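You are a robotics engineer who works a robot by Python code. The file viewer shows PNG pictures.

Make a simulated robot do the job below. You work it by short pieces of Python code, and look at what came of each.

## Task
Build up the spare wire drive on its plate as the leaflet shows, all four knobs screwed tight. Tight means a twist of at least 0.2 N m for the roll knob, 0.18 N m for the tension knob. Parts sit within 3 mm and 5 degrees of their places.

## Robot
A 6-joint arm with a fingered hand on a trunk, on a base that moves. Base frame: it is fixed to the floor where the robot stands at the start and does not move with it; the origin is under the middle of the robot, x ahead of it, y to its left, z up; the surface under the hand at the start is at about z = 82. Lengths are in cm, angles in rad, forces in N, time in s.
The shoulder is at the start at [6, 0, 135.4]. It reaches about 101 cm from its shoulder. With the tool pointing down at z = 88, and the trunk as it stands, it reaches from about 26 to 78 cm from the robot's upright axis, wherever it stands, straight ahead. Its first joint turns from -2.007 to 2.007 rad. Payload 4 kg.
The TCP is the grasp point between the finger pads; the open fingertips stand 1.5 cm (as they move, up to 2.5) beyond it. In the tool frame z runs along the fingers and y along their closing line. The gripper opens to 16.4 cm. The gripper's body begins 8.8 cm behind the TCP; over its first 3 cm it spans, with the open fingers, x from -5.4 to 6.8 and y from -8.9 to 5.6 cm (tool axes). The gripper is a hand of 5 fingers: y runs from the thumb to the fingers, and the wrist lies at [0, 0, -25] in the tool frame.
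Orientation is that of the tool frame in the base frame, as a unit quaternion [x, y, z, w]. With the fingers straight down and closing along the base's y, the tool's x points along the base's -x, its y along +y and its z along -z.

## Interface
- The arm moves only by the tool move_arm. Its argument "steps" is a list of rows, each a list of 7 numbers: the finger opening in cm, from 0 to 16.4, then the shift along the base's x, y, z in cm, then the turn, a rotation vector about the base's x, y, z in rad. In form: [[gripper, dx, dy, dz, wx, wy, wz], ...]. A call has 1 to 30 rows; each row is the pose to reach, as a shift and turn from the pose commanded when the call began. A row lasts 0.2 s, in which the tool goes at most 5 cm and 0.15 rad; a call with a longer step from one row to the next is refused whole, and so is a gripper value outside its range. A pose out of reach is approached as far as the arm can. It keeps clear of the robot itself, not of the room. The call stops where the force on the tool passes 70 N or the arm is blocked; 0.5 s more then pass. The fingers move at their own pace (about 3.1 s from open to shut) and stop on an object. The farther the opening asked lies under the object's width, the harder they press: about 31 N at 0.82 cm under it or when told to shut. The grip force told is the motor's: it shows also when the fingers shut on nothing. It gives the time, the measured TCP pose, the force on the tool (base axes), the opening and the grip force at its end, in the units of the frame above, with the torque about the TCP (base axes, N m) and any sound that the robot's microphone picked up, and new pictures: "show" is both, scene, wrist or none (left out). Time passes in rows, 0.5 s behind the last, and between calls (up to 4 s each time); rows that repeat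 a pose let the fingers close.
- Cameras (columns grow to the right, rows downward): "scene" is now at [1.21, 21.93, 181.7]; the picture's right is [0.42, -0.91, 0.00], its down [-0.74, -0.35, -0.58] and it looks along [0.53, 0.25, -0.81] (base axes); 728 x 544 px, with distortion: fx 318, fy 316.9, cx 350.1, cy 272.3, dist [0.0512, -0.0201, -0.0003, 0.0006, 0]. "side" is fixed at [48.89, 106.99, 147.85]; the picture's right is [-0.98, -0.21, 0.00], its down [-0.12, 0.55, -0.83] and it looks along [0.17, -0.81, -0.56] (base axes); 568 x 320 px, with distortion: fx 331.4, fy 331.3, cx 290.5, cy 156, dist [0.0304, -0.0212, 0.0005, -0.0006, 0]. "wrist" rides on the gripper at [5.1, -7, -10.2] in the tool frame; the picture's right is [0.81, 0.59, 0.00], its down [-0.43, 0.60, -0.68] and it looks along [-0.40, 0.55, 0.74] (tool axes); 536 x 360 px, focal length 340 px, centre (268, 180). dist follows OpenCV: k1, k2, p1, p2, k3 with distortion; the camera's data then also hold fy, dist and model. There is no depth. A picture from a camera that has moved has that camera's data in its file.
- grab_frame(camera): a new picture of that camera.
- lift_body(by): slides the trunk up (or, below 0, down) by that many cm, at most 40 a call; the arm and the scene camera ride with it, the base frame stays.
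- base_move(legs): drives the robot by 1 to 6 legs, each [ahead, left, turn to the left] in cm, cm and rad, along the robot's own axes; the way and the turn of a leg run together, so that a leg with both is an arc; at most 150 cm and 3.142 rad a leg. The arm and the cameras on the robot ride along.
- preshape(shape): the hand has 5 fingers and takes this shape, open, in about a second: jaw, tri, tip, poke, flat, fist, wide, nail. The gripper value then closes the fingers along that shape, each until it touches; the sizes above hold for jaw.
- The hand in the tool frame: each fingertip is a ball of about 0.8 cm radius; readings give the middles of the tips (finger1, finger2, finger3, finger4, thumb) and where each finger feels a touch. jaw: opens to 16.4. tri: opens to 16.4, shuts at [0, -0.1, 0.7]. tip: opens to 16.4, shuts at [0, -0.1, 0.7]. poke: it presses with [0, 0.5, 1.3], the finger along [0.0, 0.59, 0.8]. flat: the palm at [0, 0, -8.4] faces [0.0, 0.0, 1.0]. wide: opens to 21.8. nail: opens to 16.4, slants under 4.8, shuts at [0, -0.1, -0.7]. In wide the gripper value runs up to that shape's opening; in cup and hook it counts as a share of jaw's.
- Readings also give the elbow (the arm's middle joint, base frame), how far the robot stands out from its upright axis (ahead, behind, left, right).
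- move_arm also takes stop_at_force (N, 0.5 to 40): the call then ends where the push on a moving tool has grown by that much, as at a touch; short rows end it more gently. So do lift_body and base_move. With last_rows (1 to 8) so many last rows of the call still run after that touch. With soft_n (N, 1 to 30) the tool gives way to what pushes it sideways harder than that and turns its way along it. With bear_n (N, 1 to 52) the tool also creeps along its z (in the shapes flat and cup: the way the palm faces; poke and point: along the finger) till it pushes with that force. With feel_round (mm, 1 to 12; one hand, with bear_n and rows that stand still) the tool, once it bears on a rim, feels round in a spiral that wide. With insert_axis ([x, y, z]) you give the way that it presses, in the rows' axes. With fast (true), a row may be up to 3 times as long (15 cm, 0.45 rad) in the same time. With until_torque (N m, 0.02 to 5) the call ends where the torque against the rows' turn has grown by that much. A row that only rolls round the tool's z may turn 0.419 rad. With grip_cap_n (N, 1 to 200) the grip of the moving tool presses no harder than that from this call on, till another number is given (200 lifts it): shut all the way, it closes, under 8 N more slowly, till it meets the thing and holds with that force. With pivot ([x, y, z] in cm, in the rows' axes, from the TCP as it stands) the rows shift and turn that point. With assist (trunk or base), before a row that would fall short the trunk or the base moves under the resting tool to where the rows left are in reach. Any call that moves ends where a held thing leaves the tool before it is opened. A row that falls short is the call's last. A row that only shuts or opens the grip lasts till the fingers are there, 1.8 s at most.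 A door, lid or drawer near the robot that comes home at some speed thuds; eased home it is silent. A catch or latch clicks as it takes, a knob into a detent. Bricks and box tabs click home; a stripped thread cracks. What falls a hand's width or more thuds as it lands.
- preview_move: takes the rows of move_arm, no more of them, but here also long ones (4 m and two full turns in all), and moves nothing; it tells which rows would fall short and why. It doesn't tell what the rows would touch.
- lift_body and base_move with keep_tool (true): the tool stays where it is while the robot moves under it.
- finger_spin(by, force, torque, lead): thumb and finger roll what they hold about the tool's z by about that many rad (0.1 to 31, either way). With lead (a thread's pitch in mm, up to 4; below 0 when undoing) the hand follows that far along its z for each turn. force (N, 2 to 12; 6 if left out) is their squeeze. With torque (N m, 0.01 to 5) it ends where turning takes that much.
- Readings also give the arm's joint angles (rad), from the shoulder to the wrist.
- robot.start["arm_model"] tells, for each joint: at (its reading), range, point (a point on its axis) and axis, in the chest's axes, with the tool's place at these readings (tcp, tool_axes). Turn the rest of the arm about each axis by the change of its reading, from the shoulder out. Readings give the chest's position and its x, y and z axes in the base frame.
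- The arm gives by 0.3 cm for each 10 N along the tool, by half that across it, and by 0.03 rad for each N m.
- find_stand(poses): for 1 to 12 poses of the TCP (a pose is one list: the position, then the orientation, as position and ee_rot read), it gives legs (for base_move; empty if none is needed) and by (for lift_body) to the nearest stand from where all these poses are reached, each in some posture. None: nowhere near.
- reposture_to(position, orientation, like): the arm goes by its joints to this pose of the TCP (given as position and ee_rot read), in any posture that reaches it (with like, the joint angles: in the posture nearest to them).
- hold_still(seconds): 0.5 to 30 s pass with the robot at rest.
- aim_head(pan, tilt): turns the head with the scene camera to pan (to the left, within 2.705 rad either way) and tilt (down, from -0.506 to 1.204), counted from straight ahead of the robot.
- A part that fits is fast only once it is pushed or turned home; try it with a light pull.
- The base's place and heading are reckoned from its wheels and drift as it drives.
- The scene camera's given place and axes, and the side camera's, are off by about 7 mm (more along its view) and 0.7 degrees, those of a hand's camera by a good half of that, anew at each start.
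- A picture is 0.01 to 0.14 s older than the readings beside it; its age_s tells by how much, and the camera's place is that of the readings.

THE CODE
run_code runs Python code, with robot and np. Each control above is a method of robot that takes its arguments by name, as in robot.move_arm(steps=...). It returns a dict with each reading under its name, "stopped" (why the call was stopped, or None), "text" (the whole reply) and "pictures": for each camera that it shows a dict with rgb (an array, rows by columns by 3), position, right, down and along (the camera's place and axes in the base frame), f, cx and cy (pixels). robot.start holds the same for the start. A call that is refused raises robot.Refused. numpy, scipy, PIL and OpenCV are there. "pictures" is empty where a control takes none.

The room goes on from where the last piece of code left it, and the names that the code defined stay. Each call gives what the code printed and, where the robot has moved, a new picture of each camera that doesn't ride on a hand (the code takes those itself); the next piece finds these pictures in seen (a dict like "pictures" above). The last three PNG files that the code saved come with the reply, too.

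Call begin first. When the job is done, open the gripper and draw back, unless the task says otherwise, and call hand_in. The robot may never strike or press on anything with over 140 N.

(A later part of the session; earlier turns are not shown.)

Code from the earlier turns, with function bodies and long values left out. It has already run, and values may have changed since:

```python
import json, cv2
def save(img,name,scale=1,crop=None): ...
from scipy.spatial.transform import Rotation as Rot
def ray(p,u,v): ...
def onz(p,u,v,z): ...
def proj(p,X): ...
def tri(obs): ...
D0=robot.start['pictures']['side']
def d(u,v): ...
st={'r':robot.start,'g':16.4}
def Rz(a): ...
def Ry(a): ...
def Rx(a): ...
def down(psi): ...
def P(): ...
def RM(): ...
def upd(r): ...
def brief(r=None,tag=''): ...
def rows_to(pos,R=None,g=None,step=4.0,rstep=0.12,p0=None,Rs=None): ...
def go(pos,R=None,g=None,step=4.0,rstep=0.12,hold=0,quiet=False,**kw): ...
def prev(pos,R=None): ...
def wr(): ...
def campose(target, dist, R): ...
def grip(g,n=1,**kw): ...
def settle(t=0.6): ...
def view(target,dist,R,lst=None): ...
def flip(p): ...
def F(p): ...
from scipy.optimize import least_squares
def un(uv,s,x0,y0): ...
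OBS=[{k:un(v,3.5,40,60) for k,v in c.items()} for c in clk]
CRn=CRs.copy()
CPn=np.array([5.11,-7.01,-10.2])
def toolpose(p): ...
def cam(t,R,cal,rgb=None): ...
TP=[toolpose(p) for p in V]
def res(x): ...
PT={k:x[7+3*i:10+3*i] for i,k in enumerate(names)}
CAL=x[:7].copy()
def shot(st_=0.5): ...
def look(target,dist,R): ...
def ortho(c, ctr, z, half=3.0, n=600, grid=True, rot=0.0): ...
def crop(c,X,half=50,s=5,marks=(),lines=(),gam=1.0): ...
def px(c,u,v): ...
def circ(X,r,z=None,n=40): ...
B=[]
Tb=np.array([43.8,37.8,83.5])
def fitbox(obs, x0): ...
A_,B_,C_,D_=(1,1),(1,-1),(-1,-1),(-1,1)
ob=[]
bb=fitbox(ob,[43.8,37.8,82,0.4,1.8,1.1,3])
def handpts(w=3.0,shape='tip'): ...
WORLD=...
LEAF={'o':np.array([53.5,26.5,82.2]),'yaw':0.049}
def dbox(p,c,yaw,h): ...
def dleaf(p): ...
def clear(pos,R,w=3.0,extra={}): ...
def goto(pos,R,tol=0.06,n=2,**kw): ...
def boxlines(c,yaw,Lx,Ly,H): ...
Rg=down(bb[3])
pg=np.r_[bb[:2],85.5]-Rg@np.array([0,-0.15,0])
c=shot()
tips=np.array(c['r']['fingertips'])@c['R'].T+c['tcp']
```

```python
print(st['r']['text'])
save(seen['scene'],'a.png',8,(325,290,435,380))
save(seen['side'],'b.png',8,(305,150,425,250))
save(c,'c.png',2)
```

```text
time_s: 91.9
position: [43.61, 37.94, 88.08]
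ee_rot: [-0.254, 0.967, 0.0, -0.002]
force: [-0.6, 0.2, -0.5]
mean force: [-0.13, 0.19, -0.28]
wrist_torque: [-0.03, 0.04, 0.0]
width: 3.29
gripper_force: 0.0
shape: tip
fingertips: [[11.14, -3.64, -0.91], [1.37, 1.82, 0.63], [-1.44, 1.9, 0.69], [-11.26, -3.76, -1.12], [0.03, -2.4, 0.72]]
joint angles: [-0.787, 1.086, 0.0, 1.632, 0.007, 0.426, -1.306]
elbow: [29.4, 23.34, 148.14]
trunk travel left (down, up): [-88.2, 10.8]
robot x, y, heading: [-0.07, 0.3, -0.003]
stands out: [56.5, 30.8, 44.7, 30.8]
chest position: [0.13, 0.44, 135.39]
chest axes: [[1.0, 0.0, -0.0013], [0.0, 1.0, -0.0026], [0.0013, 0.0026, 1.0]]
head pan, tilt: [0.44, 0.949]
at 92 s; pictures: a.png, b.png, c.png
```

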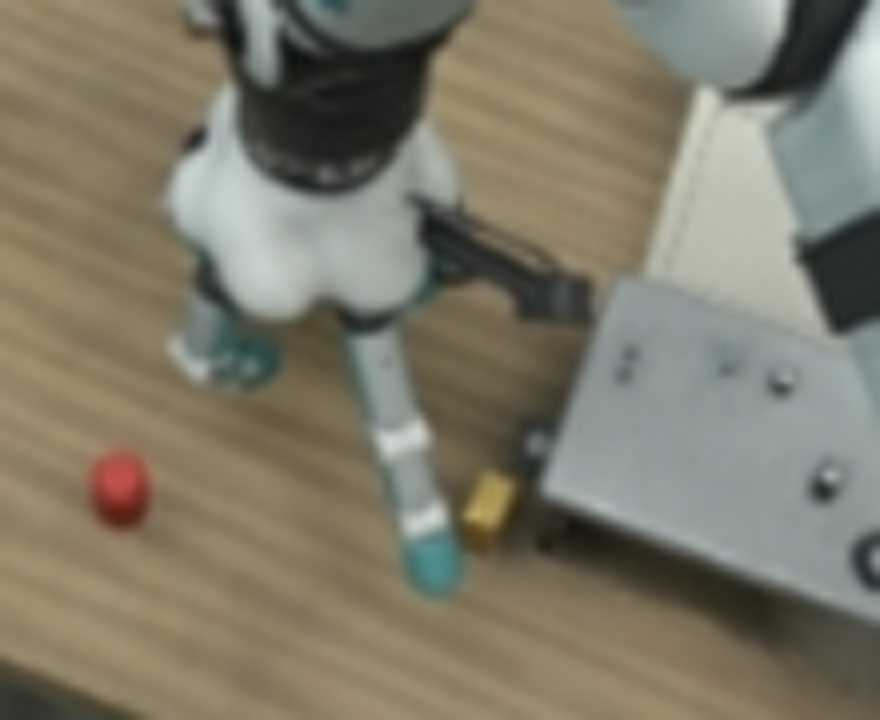

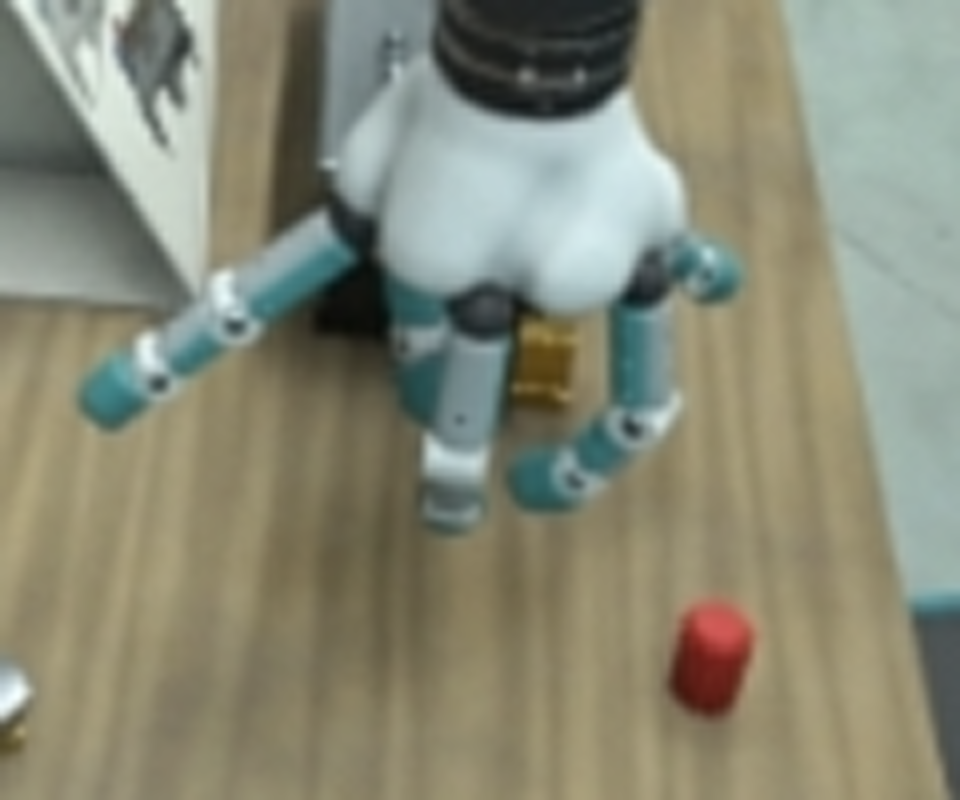

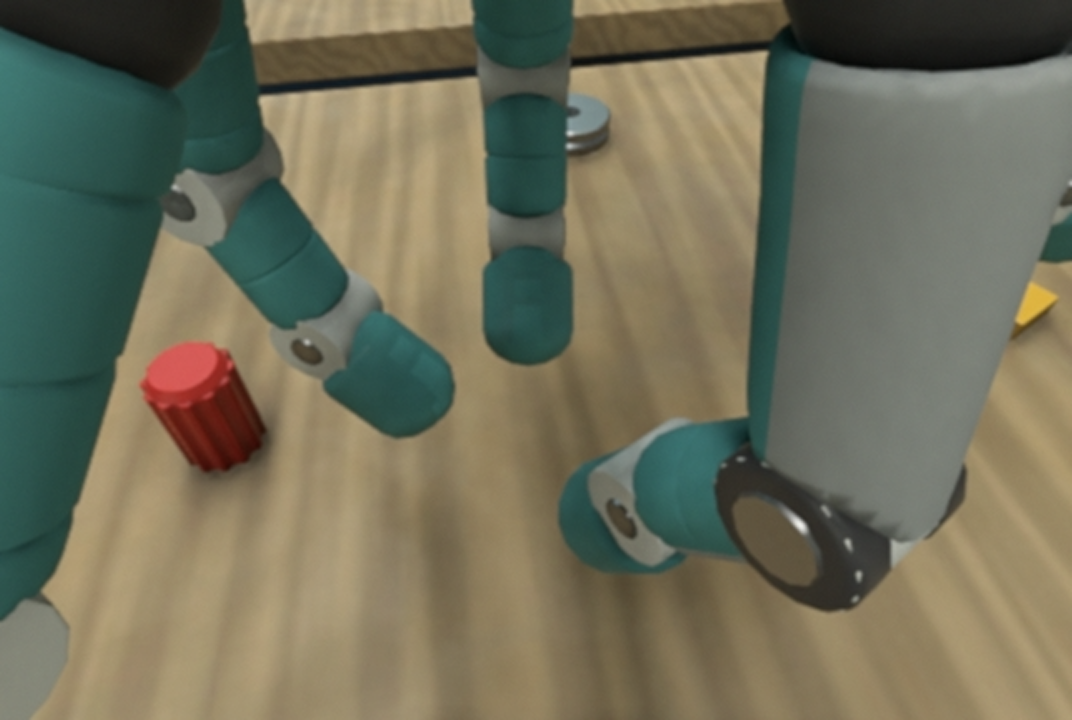

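```python
LOG=[]
KNOWN={'stopped','text','time_s','position','ee_rot','force','mean force','wrist_torque','width','gripper_force','shape','fingertips','joint angles','elbow','trunk travel left (down, up)','robot x, y, heading','stands out','chest position','chest axes','head pan, tilt','pictures',"joints allow a turn about the tool's z of"}
def upd(r):
    LOG.append(r)
    if 'position' in r: st['r']=r
    ex=[l for l in r['text'].split('\n') if l.split(':')[0] not in KNOWN]
    if ex: print('   >>',' | '.join(ex))
    return r
p0=P()
go(p0+[0,0,12],Rg,step=2)
# repeat the same descent high in the air to see lag or overshoot
go(p0+[0,0,21.4],Rg)
tg=p0+[0,0,12]
r=go(tg,Rg); print(r['chest position'])
for i in range(2): settle(0.5); brief()
Tb=np.array([39,30.8,82.6])
B=[]
go([36,38,101],down(-1.6),quiet=True)
for psi,dist in [(-1.6,31),(-2.6,31)]:
    R=down(psi); print(campose(Tb,dist,R),clear(campose(Tb,dist,R),R,3.2))
    B.append(look(Tb+[0,0,0],dist,R))
save(np.hstack([c['rgb'] for c in B]),'b.png',1.5)
```

```text
t 93.4 pos [43.69, 37.89, 100.25] ypr [ 0.52  -0.004 -0.001] F [-0.2, -0.9, -0.2] T [-0.04, 0.0, -0.02] w 3.29 gf 0.1 stop None
 t 94.5 pos [43.65, 37.99, 109.27] ypr [ 0.52  -0.004 -0.001] F [0.0, -0.3, 0.1] T [0.01, -0.01, 0.03] w 3.29 gf 0.1 stop None
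 t 95.5 pos [43.77, 37.88, 99.93] ypr [ 0.52   0.002 -0.001] F [0.0, 0.0, -0.1] T [0.01, 0.02, 0.03] w 3.29 gf 0.1 stop None
[0.15, 0.44, 135.4]
 t 96.0 pos [43.72, 37.91, 99.93] ypr [ 0.52   0.002 -0.001] F [0.1, -0.4, -1.0] T [-0.01, 0.03, -0.03] w 3.29 gf 0.1 stop None
 t 96.5 pos [43.72, 37.9, 99.94] ypr [ 0.52   0.002 -0.001] F [0.3, -0.5, 0.5] T [0.0, 0.0, 0.02] w 3.29 gf 0.1 stop None
[29.247 38.341 95.213] {}
[40.075 43.081 95.213] {}
at 105 s; pictures: scene, side, b.png
```

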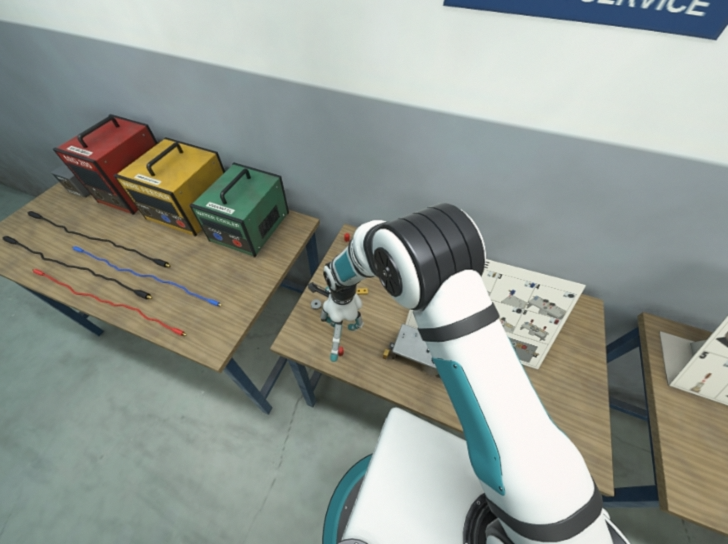

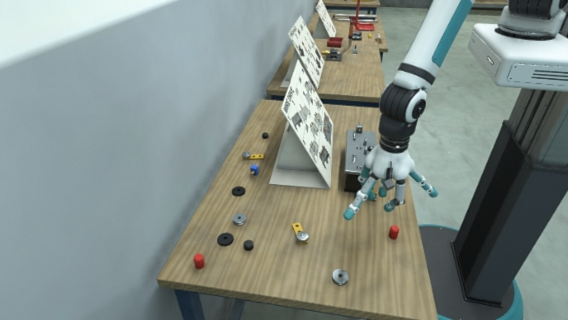

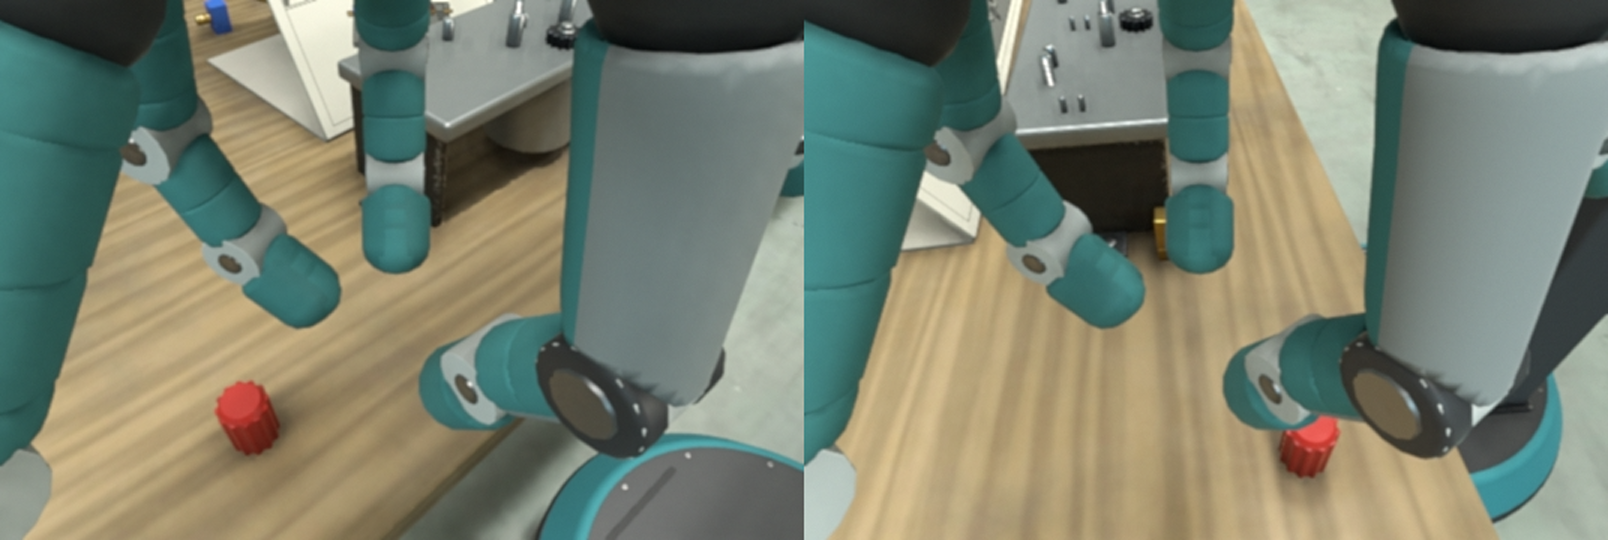

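```python
grip(16.4,2)
B=[]
for psi,dist in [(-2.6,31),(-1.7,31),(-0.94,31)]:
    R=down(psi); print(campose(Tb,dist,R),clear(campose(Tb,dist,R),R,16))
    B.append(look(Tb+[0,0,0],dist,R))
save(np.hstack([c['rgb'] for c in B]),'b.png',1)
save(np.hstack([crop(c,Tb,40,6.5) for c in B]),'a.png')
```

```text
[40.075 43.081 95.213] {}
[30.048 39.277 95.213] {}
[26.672 30.777 95.213] {}
at 114 s; pictures: scene, side, b.png, a.png
```

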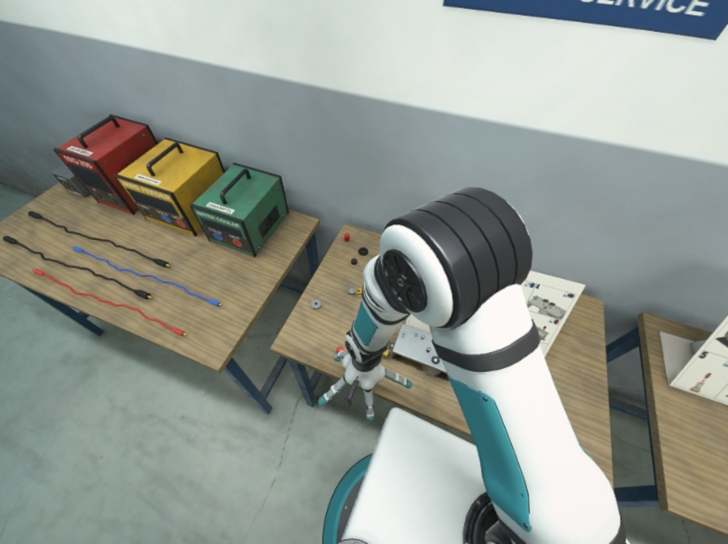

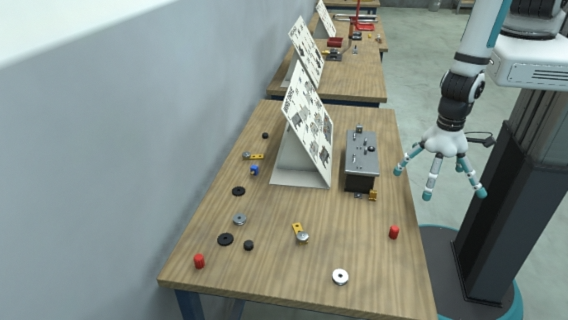

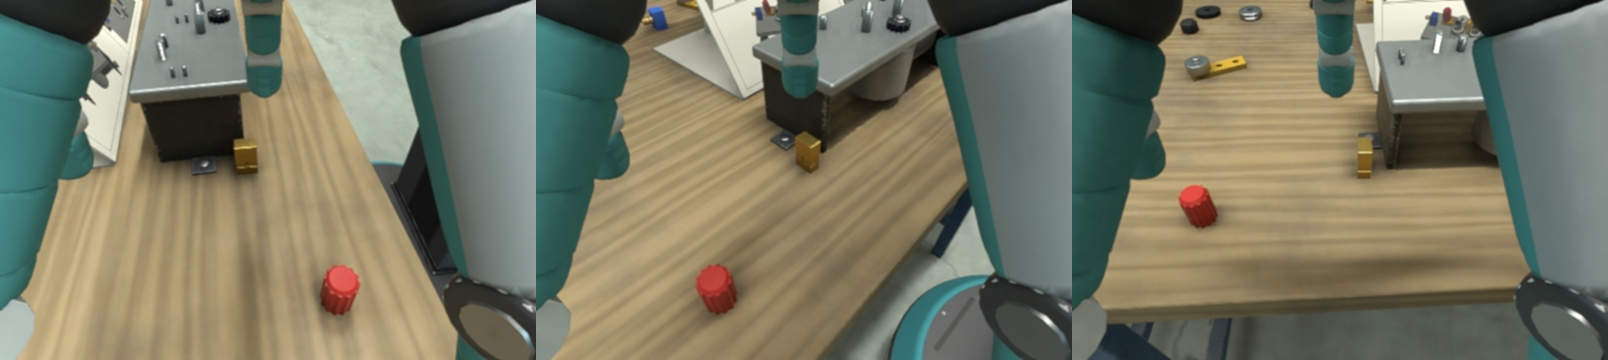

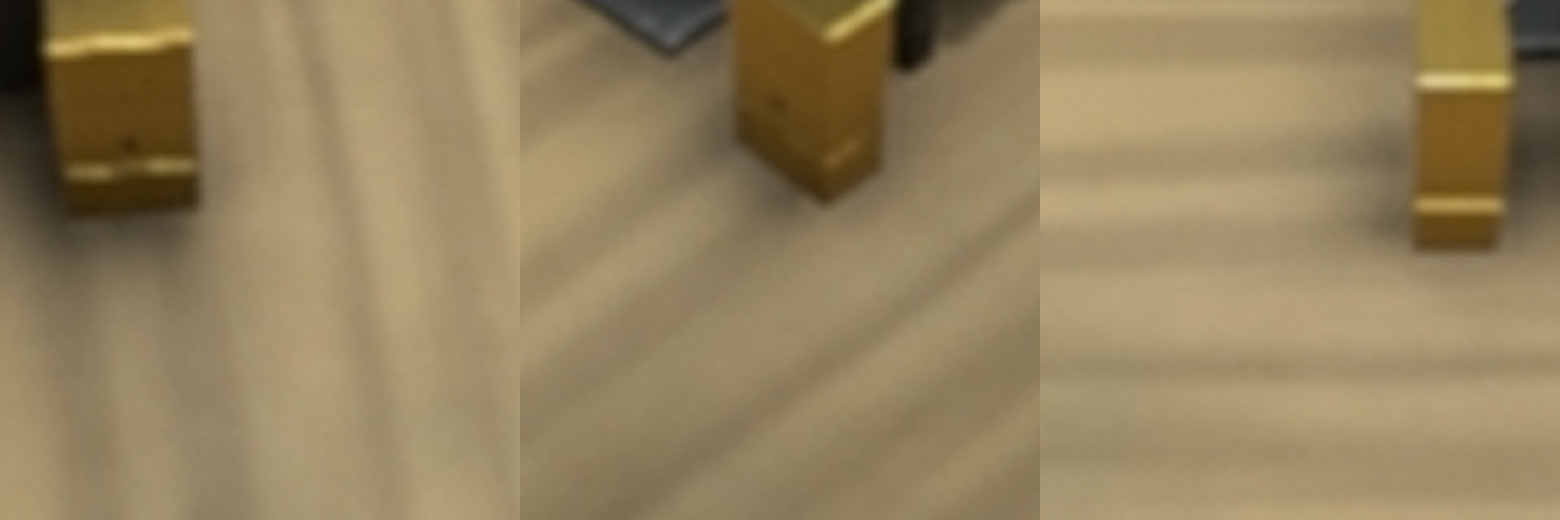

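```python
Tb=np.array([41.5,28.3,83.2])
save(np.hstack([crop(c,Tb,52,5,gam=0.7) for c in B]),'a.png')
print([c['crop'] for c in B])
save(np.hstack([crop(c,PT['i1']*.5+PT['shL']*.5,80,3.2,marks=list(PT.values())) for c in B]),'b.png')
```

```text
[(5, 186, 107), (5, 216, 99), (5, 242, 104)]
at 114 s; pictures: a.png, b.png
```

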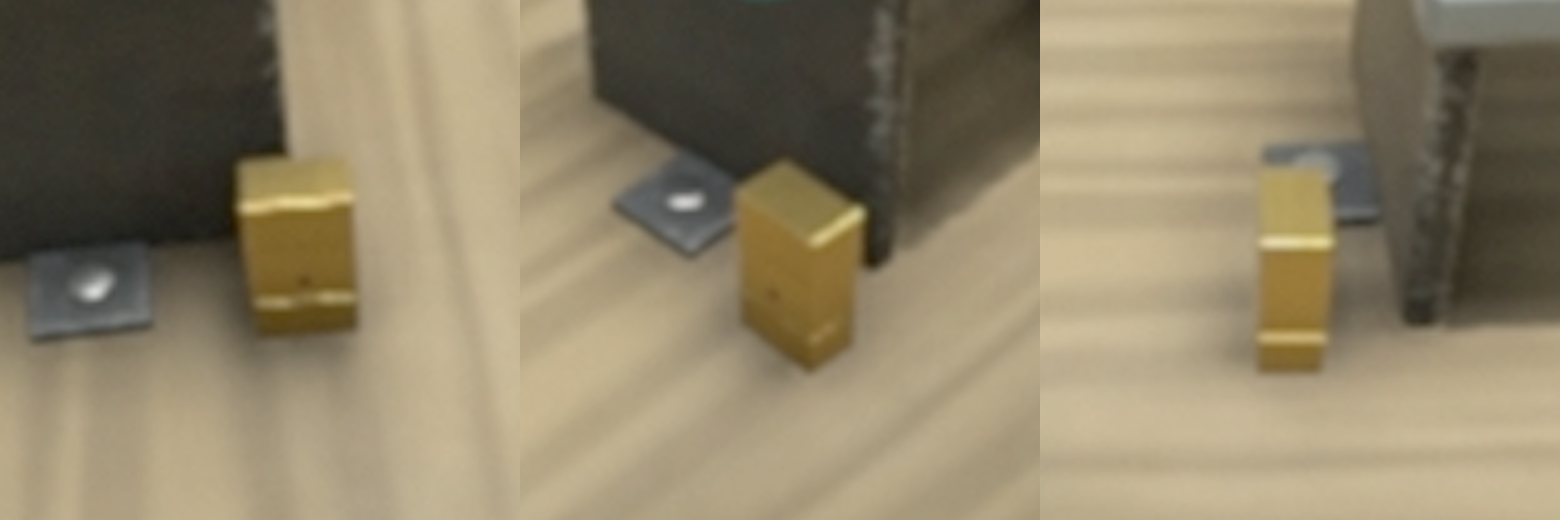

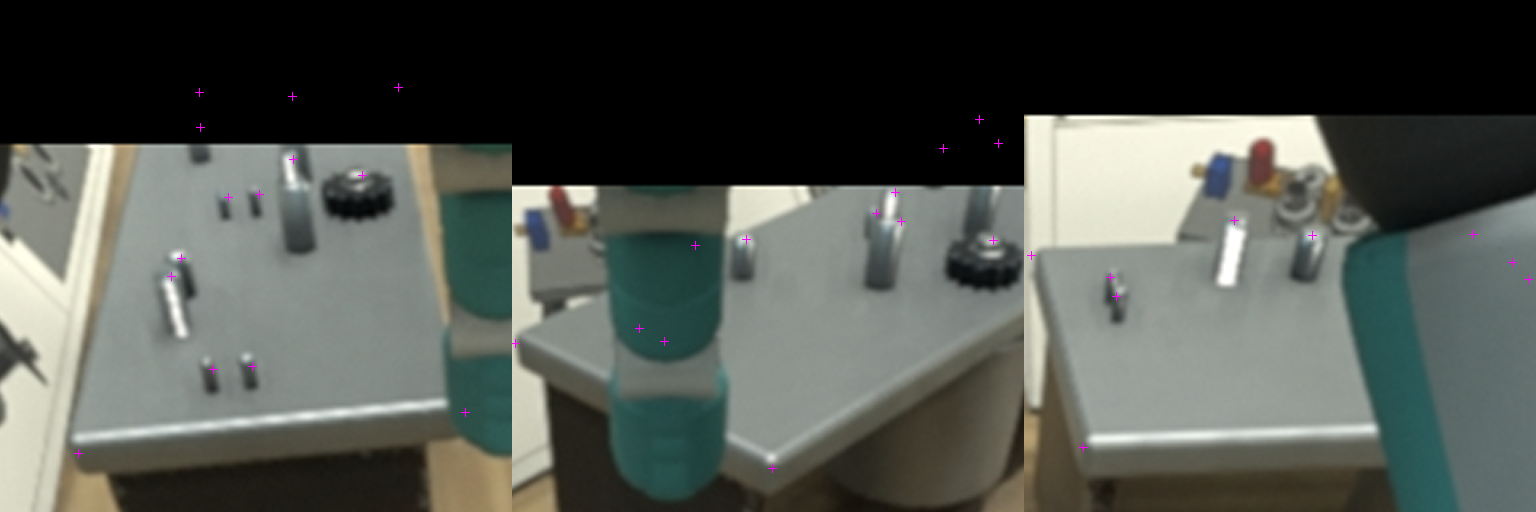

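```python
BA=[(TP[i],OBS[i]) for i in range(6)]
new=[dict(i1=(207,361),i2=(247,358),stL=(168,279),pvL=(179,256),d1=(223,197),d2=(254,193),shL=(293,156),pin=(358,175),FL=(72,437)),
 dict(pvL=(744,239),shL=(893,193),pin=(990,238),NL=(772,459),FL=(519,338)),
 dict(i1=(1113,274),i2=(1119,289),stL=(1236,217),pvL=(1312,234),NL=(1087,437),FL=(1039,249))]
cr=[(5,186,107),(5,216,99),(5,242,104)]
newa=[dict(gB=(238,162),gC=(347,156),gD=(355,197),gA=(240,207),gAb=(258,337),gDb=(357,328),t1=(28,338),t2=(154,325),leg=(290,233)),
 dict(gA=(736,189),gB=(784,160),gC=(866,208),gD=(816,245),gAb=(743,323),gDb=(812,371),gCb=(853,338),t1=(614,208),t2=(692,256),leg=(873,270)),
 dict(gA=(1260,170),gB=(1328,169),gC=(1335,243),gD=(1259,243),gDb=(1258,372),gCb=(1324,371),leg=(1406,323))]
for i,c in enumerate(B):
    o={k:un((u-512*i,v),*c['crop']) for k,(u,v) in new[i].items()}
    o.update({k:un((u-520*i,v),*cr[i]) for k,(u,v) in newa[i].items()})
    BA.append(((c['tcp'],c['R']),o))
def runBA(BA,verbose=True):
    names=[k for k in sorted(set(sum([list(o) for _,o in BA],[]))) if sum(k in o for _,o in BA)>=2]
    X0=np.array([tri([(cam(*tp,CAL),*o[k]) for tp,o in BA if k in o])[0] for k in names]); n=len(names)
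    def res(x):
        cal=x[:7]; X=x[7:7+3*n].reshape(-1,3); dv=x[7+3*n:].reshape(-1,6); r=[]
        for i,(tp,o) in enumerate(BA):
            c=cam(tp[0]+dv[i,:3],Rot.from_rotvec(dv[i,3:]).as_matrix()@tp[1],cal)
            ks=[k for k in o if k in names]
            w=np.array([0.4 if k[0] not in 'FNgtl' else 0.9 for k in ks])
            r+=list(((np.atleast_2d(proj(c,X[[names.index(k) for k in ks]]))-np.array([o[k] for k in ks]))/w[:,None]).ravel())
        r+=list(cal[:3]/0.3)+list(cal[3:6]/0.006)+[cal[6]/0.005]+list((dv[:,:3]/0.06).ravel())+list((dv[:,3:]/0.002).ravel())
        return np.array(r)
    so=least_squares(res,np.r_[CAL,X0.ravel(),np.zeros(6*len(BA))],loss='soft_l1',f_scale=2); x=so.x; sd=np.sqrt(np.diag(np.linalg.inv(so.jac.T@so.jac)))
    print('cost',so.cost,len(so.fun),len(x)); print('cal',x[:3],x[3:7]*1000,'sd',sd[:3],sd[3:7]*1000)
    pt={k:x[7+3*i:10+3*i] for i,k in enumerate(names)}
    if verbose:
        for i,k in enumerate(names): print(k,pt[k],sd[7+3*i:10+3*i])
        print(x[7+3*n:].reshape(-1,6)*[1,1,1,1e3,1e3,1e3])
    return x[:7].copy(),pt
CAL,PT2=runBA(BA)
```

```text
cost 59.52797335453264 289 133
cal [-0.406  0.095  0.111] [-0.384  4.308 11.782 -2.963] sd [0.073 0.087 0.163] [1.936 2.25  2.339 4.14 ]
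FL [49.476 27.168 90.421] [0.061 0.061 0.153]
NL [39.831 26.684 90.44 ] [0.056 0.061 0.153]
NR [40.919  2.083 90.377] [0.069 0.12  0.199]
d1 [46.624 14.63  91.299] [0.034 0.037 0.147]
d2 [45.632 14.582 91.323] [0.033 0.037 0.147]
gA [41.72  29.106 85.351] [0.082 0.085 0.17 ]
gAb [41.679 29.106 82.041] [0.101 0.158 0.23 ]
gB [41.721 27.89  85.347] [0.083 0.087 0.171]
gC [39.728 27.874 85.355] [0.08  0.085 0.17 ]
gCb [39.853 27.888 82.009] [0.171 0.112 0.248]
gD [39.656 29.183 85.431] [0.08  0.083 0.169]
gDb [39.771 29.112 82.072] [0.085 0.089 0.18 ]
i1 [46.113 25.43  91.355] [0.041 0.048 0.149]
i2 [45.116 25.395 91.368] [0.038 0.047 0.147]
leg [40.929 26.27  82.091] [0.089 0.095 0.181]
pin [42.266 14.441 91.664] [0.035 0.039 0.147]
pvL [47.423 19.901 91.751] [0.032 0.039 0.147]
pvR [47.906  9.488 91.739] [0.041 0.043 0.148]
shL [44.087 17.244 93.276] [0.032 0.037 0.148]
shR [44.329 11.837 93.271] [0.036 0.04  0.148]
stL [47.332 22.119 92.244] [0.033 0.042 0.148]
stR [48.042  7.295 92.189] [0.045 0.047 0.149]
t1 [46.038 28.714 82.095] [0.121 0.169 0.238]
t2 [43.646 28.686 82.21 ] [0.109 0.164 0.231]
[[-0.007 -0.033  0.081 -0.525 -0.31   1.259]
 [ 0.025  0.011 -0.095  2.602  0.592 -1.175]
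 [ 0.008 -0.025  0.006 -0.699 -0.434  0.497]
 [-0.003  0.029  0.039  0.381  0.268  0.3  ]
 [-0.009 -0.018 -0.049 -0.557 -0.122 -0.955]
 [-0.008  0.032  0.008  0.458  0.319 -0.865]
 [-0.014  0.04  -0.013 -0.724  0.672  0.789]
 [-0.016  0.006  0.023 -0.373 -0.734 -0.335]
 [ 0.026 -0.041 -0.008 -0.419 -0.224 -0.115]]
at 114 s; pictures: none, as the robot has not moved
```

```python
PT.update({k:v for k,v in PT2.items() if k in PT})
go([40,38,104],down(3.14-6.283+0.0),quiet=True)
r=upd(robot.preshape(shape='poke')); print(r['text'])
c=shot(); save(c,'a.png',2)
save(robot.grab_frame(camera='side')['pictures']['side'],'b.png',6,(300,70,460,200))
```

```text
time_s: 120.3
position: [39.92, 37.88, 104.19]
ee_rot: [1.0, -0.001, -0.001, 0.004]
force: [0.0, -0.1, 0.8]
wrist_torque: [-0.02, 0.01, -0.03]
width: 0.0
gripper_force: 0.0
shape: poke
fingertips: [[2.38, -0.78, -3.07], [1.56, 2.02, -3.1], [-1.37, 2.0, -3.01], [-2.36, -0.81, -2.98], [-0.07, 0.29, 0.59]]
joint angles: [-0.84, 0.668, 0.0, 1.883, -0.005, 0.595, 2.416]
elbow: [22.68, 18.64, 160.97]
trunk travel left (down, up): [-88.2, 10.8]
robot x, y, heading: [-0.07, 0.3, -0.003]
stands out: [48.4, 30.8, 47.5, 30.8]
chest position: [0.17, 0.32, 135.33]
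chest axes: [[1.0, 0.0, -0.001], [0.0, 1.0, -0.0024], [0.001, 0.0024, 1.0]]
head pan, tilt: [0.44, 0.949]
at 121 s; pictures: scene, side, a.png, b.png
```

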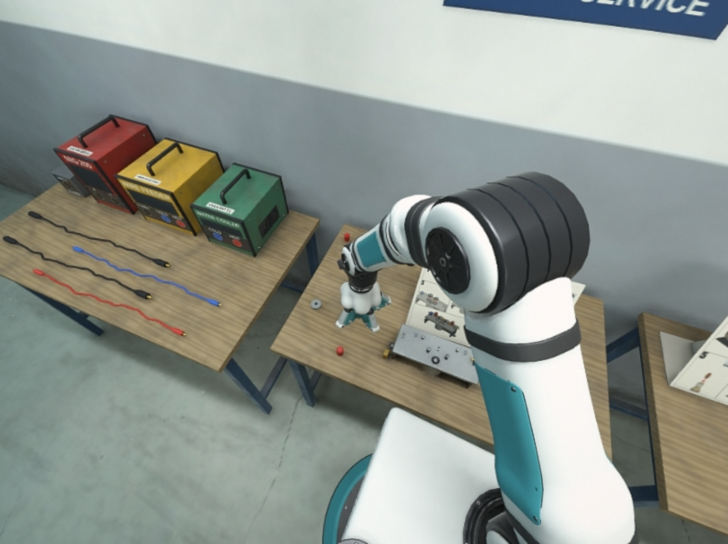

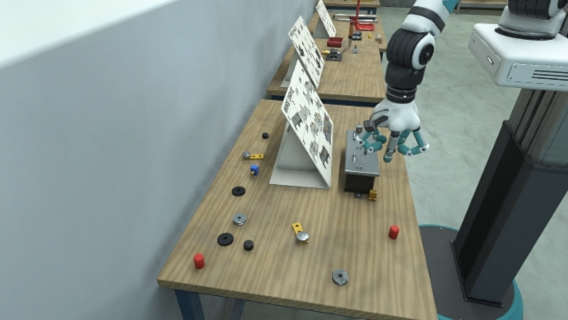

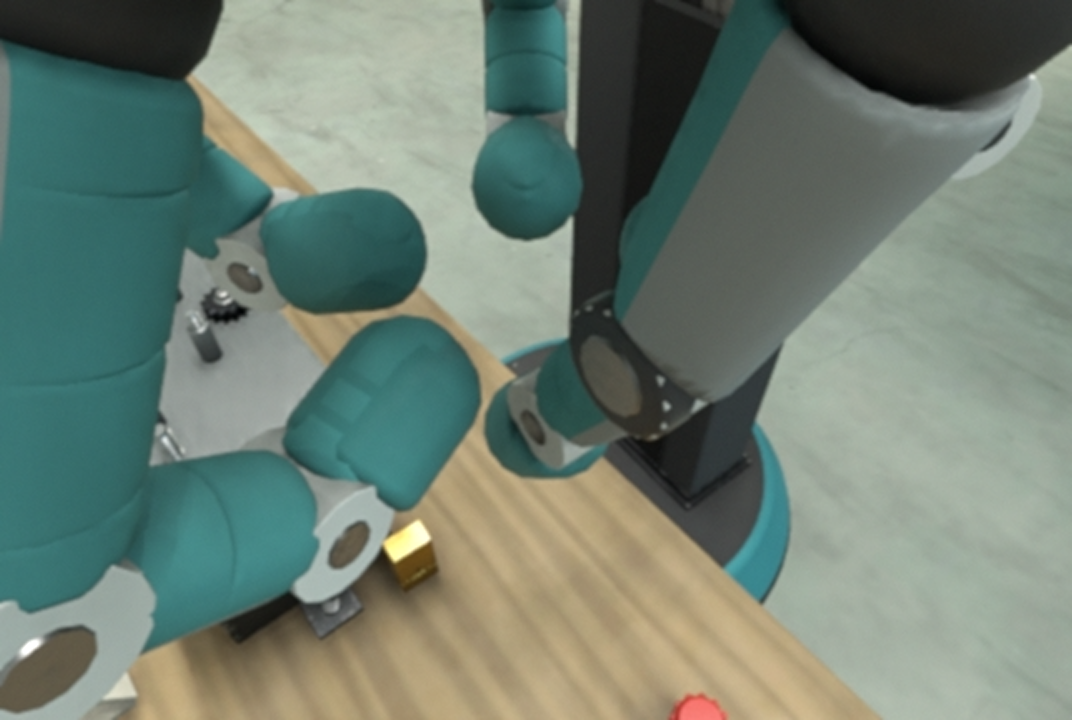

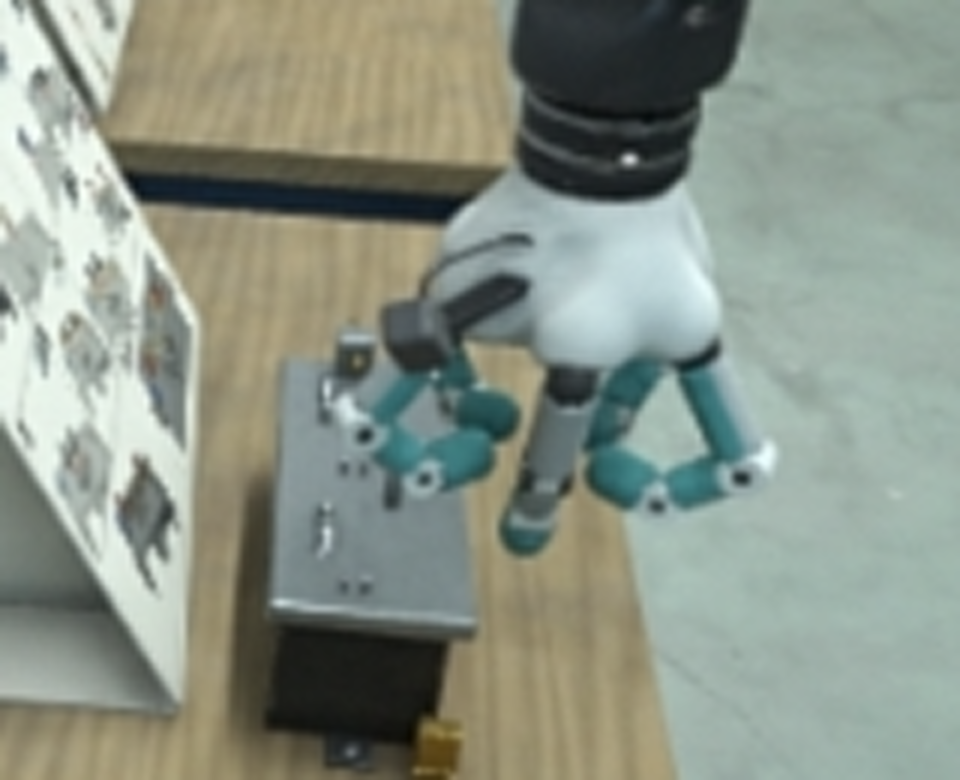

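```python
print('table edge',onz(B[2],100,317,82.05),onz(B[2],350,303,82.05))
upd(robot.preshape(shape='tip')); r=grip(3.0,2); print(r['fingertips'])
dd=np.array([np.cos(np.radians(-120)),np.sin(np.radians(-120)),0])
Rp=Rot.from_rotvec(np.cross([0,0,1],dd)*np.radians(15)).as_matrix()@down(-1.78)
f4=np.array([-11.15,-3.62,-0.95])
tip=np.array([43.1,28.55,83.25]); pp=tip-Rp@f4
WORLD['plate']=(np.array([45.2,14.62,86.2]),0.047,np.array([4.85,12.3,4.2]))
for dz in (0,3,6,10): print(pp+[0,0,dz],clear(pp+[0,0,dz],Rp,3.0,{'red2':((35.2,42.2,85.2),1.2)}))
print(clear(pp+[-6,0,0],Rp,3.0,{'red2':((35.2,42.2,85.2),1.2)}))
go(pp+[0,3,16],Rp,step=3)
go(pp+[0,2,6],Rp,step=1.5)
goto(pp+[0,0,4],Rp,step=1)
c=shot(); print(c['r']['fingertips'], c['R']@np.array(c['r']['fingertips'][3])+c['tcp']); save(c,'a.png',2)
save(robot.grab_frame(camera='side')['pictures']['side'],'b.png',8,(310,140,420,240))
```

```text
table edge [26.877 42.325 82.05 ] [27.775 25.092 82.05 ]
[[10.96, -3.56, -0.86], [1.31, 1.79, 0.6], [-1.3, 1.72, 0.6], [-11.16, -3.59, -1.1], [-0.06, -2.34, 0.64]]
[48.88  38.572 85.366] {'plate': 0.8}
[48.88  38.572 88.366] {'plate': 0.8}
[48.88  38.572 91.366] {'plate': 0.8}
[48.88  38.572 95.366] {'plate': 2.5}
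{'plate': 2.4, 'red2': 3.0}
 t 128.2 pos [48.79, 41.49, 101.13] ypr [-1.772  0.249  0.079] F [0.2, 0.3, 0.3] T [0.0, 0.01, 0.0] w 3.04 gf 0.0 stop None
 t 130.1 pos [48.83, 40.55, 91.37] ypr [-1.764  0.249  0.086] F [1.0, -0.3, -0.6] T [0.04, 0.01, -0.04] w 3.04 gf 0.0 stop None
 t 132.2 pos [48.75, 38.45, 89.33] ypr [-1.767  0.259  0.083] F [-0.4, -0.6, -0.1] T [0.0, -0.03, 0.03] w 3.04 gf 0.1 stop None
[[11.26, -3.55, -1.06], [1.31, 1.79, 0.6], [-1.3, 1.72, 0.6], [-11.32, -3.56, -1.09], [0.05, -2.27, 0.66]] [43.035 28.254 87.271]
at 133 s; pictures: scene, side, a.png, b.png
```

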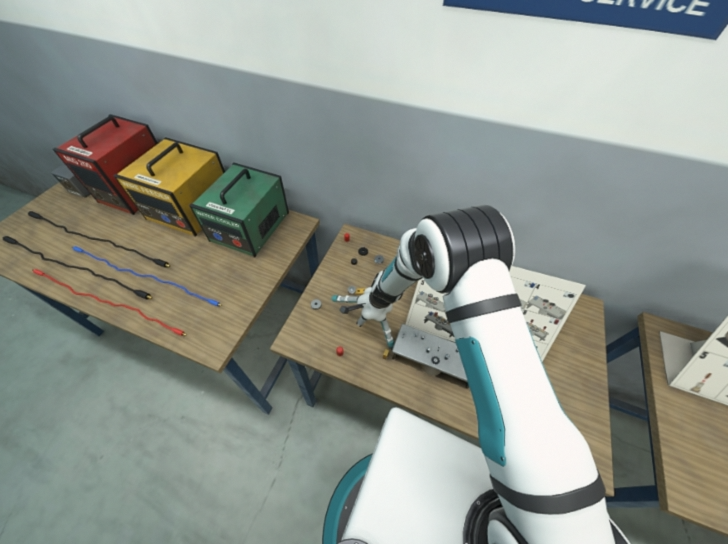

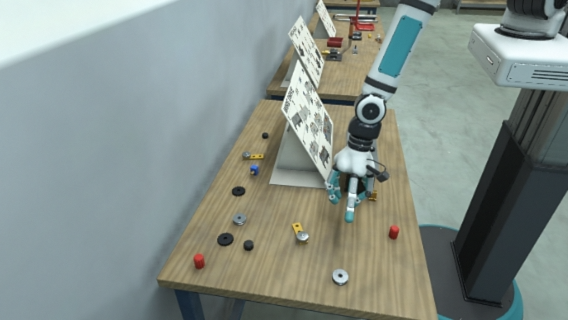

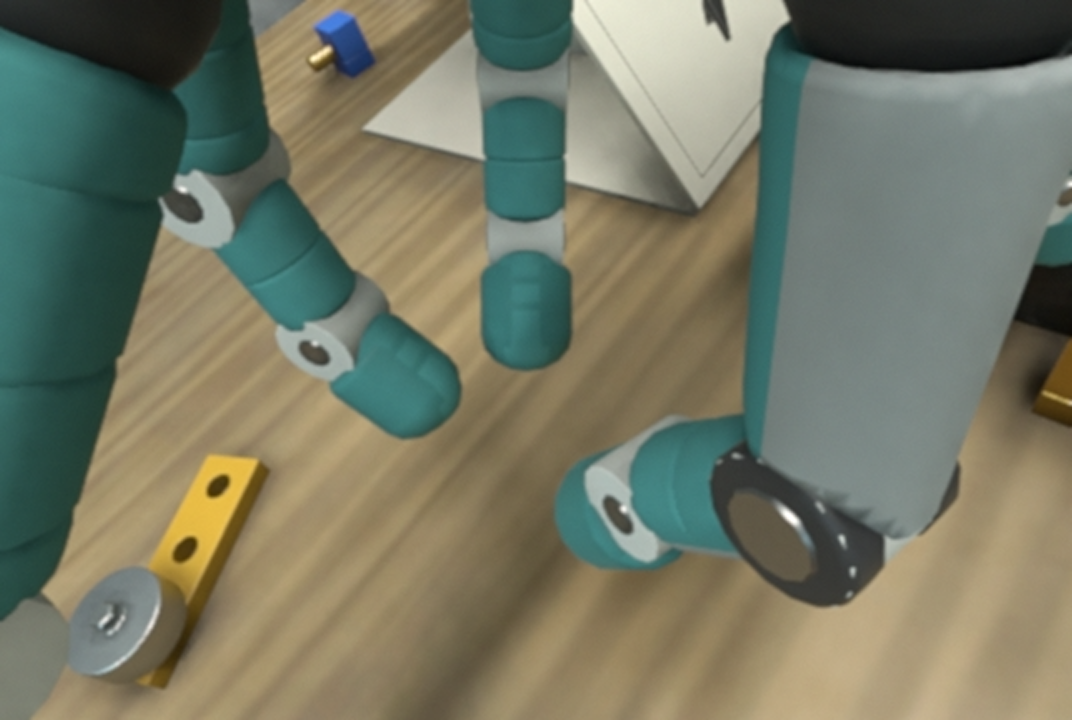

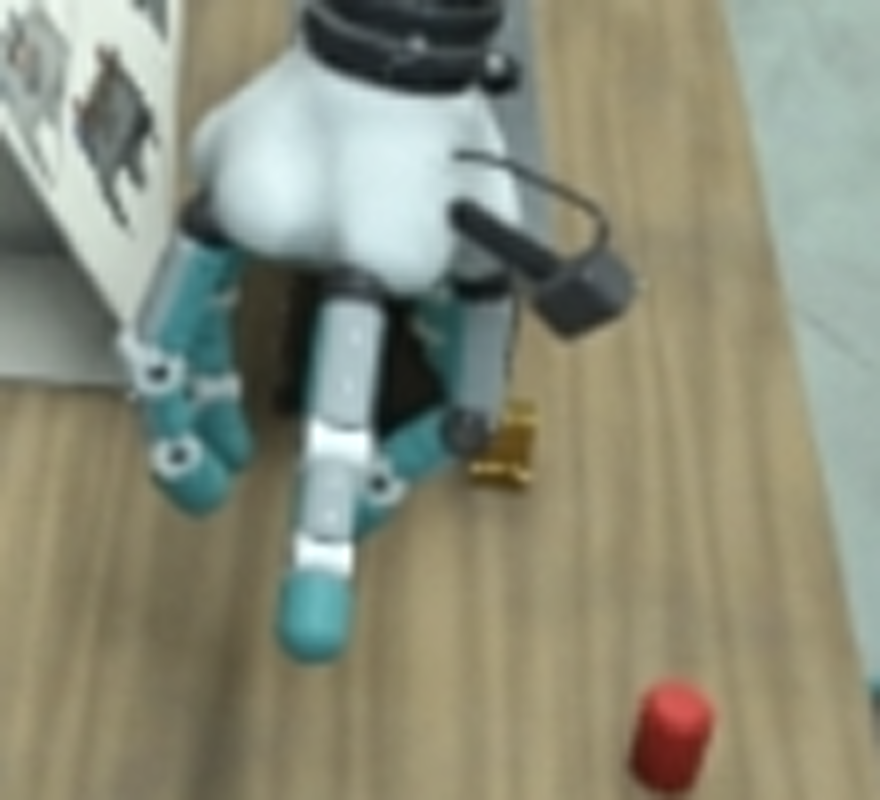

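```python
def tipw(i): return RM()@np.array(st['r']['fingertips'][i])+P()
go(pp,Rp,step=0.5,stop_at_force=4); print(tipw(3))
c0=shot()
go(P()+[-3.5,0,0],Rp,step=0.25,stop_at_force=5); print(tipw(3))
c=shot(); save(np.hstack([c0['rgb'],c['rgb']]),'a.png',1.5)
save(robot.grab_frame(camera='side')['pictures']['side'],'b.png',8,(320,150,430,250))
save(robot.grab_frame(camera='scene')['pictures']['scene'],'c.png',8,(330,300,440,390))
```

```text
t 134.7 pos [48.85, 38.61, 85.54] ypr [-1.771  0.245  0.078] F [0.3, -0.2, 0.2] T [0.01, -0.01, -0.03] w 3.04 gf 0.0 stop None
[43.064 28.378 83.583]
 t 138.5 pos [45.45, 38.59, 85.64] ypr [-1.767  0.248  0.087] F [0.3, 0.2, -0.3] T [0.01, -0.02, 0.05] w 3.04 gf 0.2 stop None
[39.701 28.35  83.613]
at 139 s; pictures: scene, side, a.png, b.png, c.png
```

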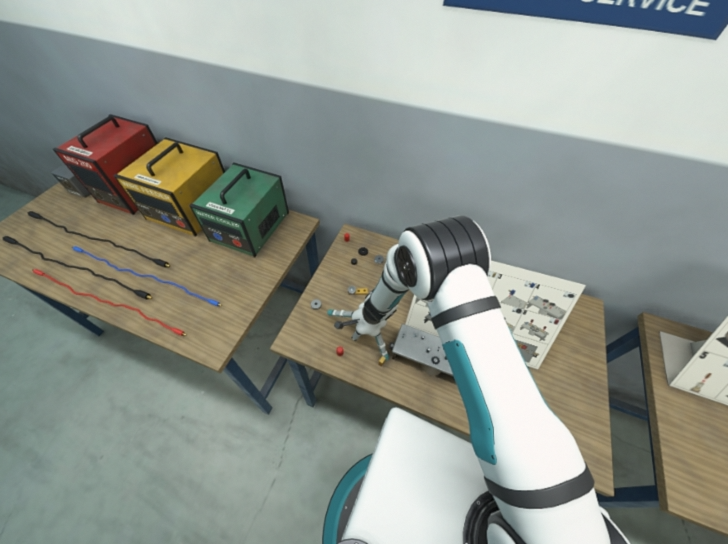

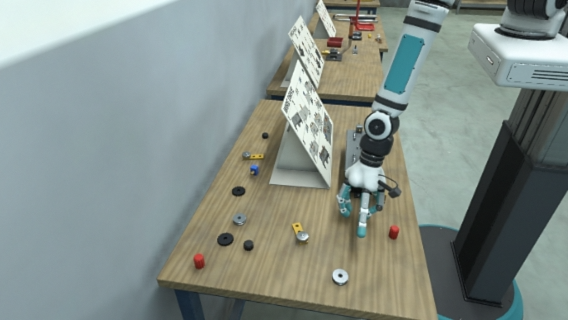

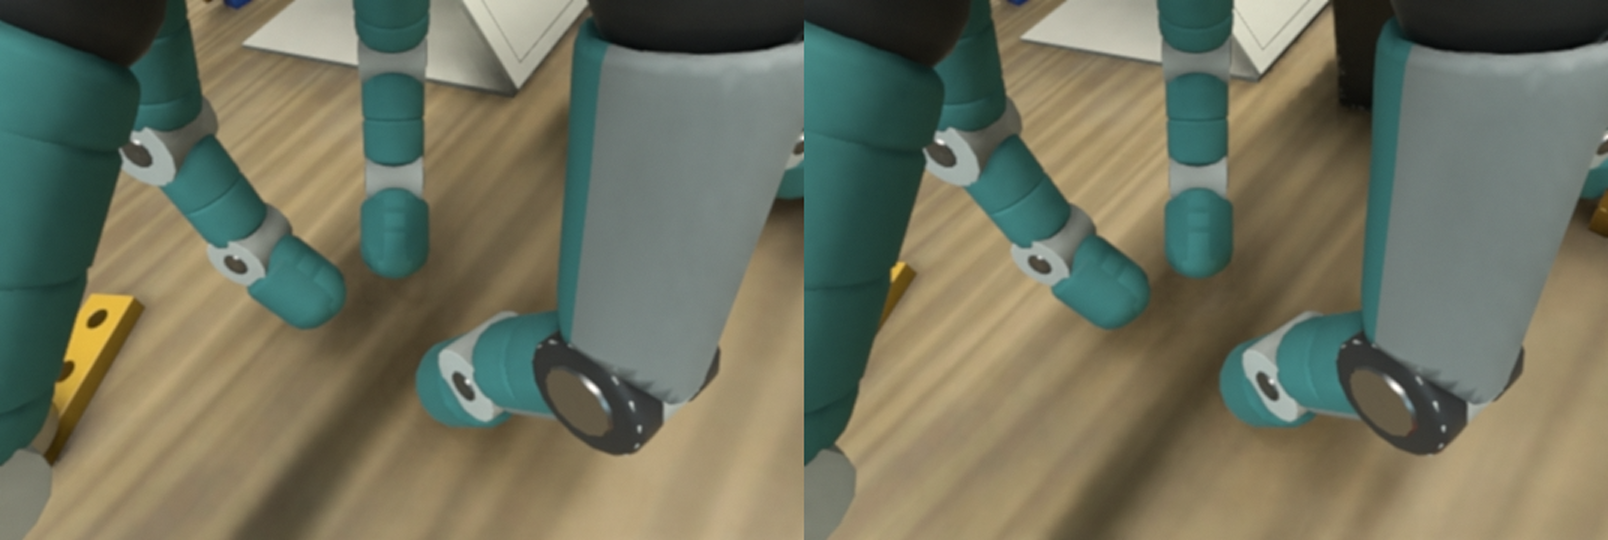

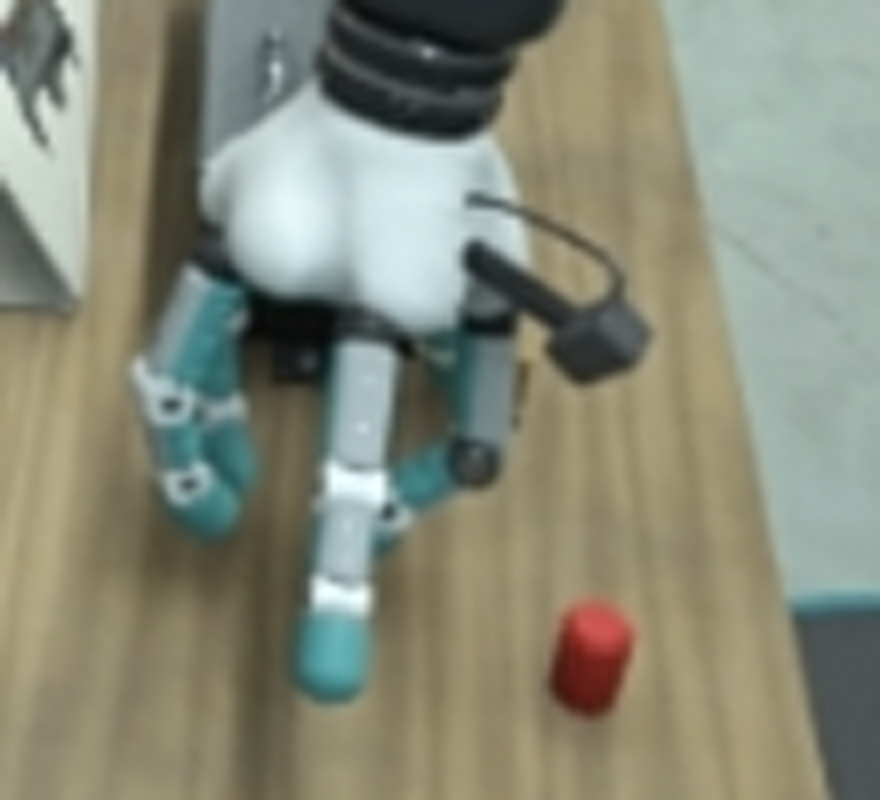

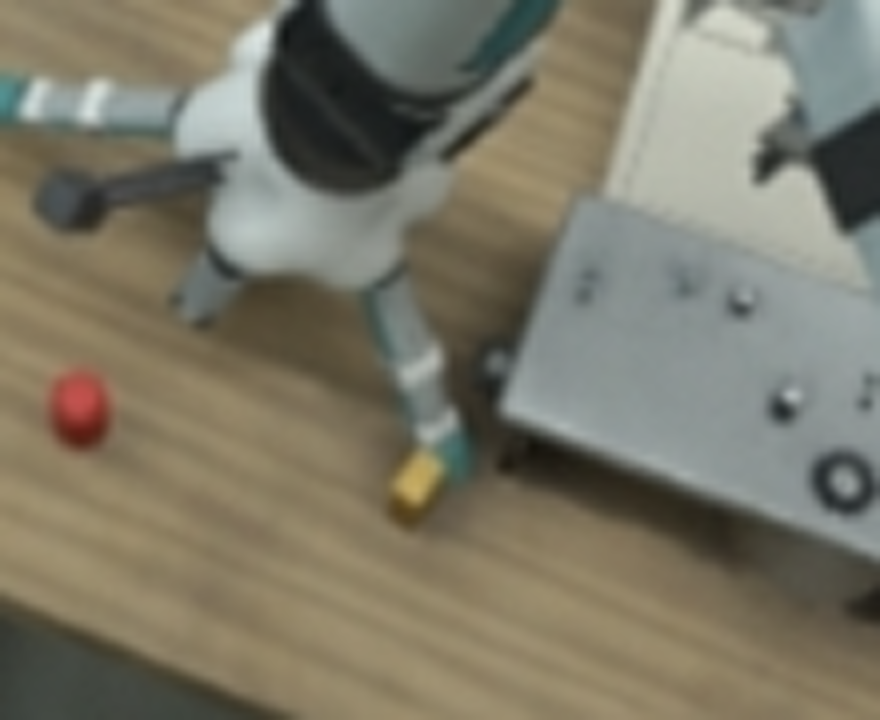

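```python
go(P()+[-3.2,0.5,-0.15],Rp,step=0.25,stop_at_force=5); print(tipw(3))
go(P()+[1.0,0,0.2],Rp,step=0.3)
go(P()+[0.5,1,5],Rp,step=1)
go(P()+[0,0,9],Rp,step=2)
go([38,40,100],down(-2.3),step=3)
grip(16.4,2)
Tb=np.array([34.8,29.2,83.6])
B=[]
for psi,dist in [(-2.0,29),(-3.3,29)]:
    R=down(psi); print(campose(Tb,dist,R),clear(campose(Tb,dist,R),R,16))
    B.append(look(Tb,dist,R))
save(np.hstack([crop(c,Tb,45,7,gam=0.8) for c in B]),'a.png')
```

```text
t 141.9 pos [42.22, 39.08, 85.43] ypr [-1.768  0.25   0.078] F [0.0, -0.1, -0.3] T [-0.02, -0.05, 0.03] w 3.04 gf 0.1 stop None
[36.467 28.841 83.412]
 t 143.0 pos [43.2, 39.01, 85.44] ypr [-1.77   0.25   0.078] F [-0.9, -0.4, -0.5] T [0.01, -0.01, -0.01] w 3.04 gf 0.1 stop None
 t 144.7 pos [43.75, 39.91, 90.62] ypr [-1.771  0.247  0.091] F [-0.1, 0.3, -0.5] T [-0.02, 0.05, 0.01] w 3.04 gf 0.0 stop None
 t 146.2 pos [43.79, 40.02, 99.68] ypr [-1.772  0.245  0.084] F [-0.5, 0.4, 0.2] T [0.01, 0.02, 0.0] w 3.04 gf 0.0 stop None
 t 147.5 pos [37.9, 40.1, 100.05] ypr [-2.303  0.003  0.003] F [0.3, 0.5, 0.3] T [-0.04, -0.03, -0.01] w 3.04 gf 0.1 stop None
[29.417 38.763 94.741] {}
[42.575 36.945 94.741] {'plate': 3.4}
at 156 s; pictures: scene, side, a.png
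```

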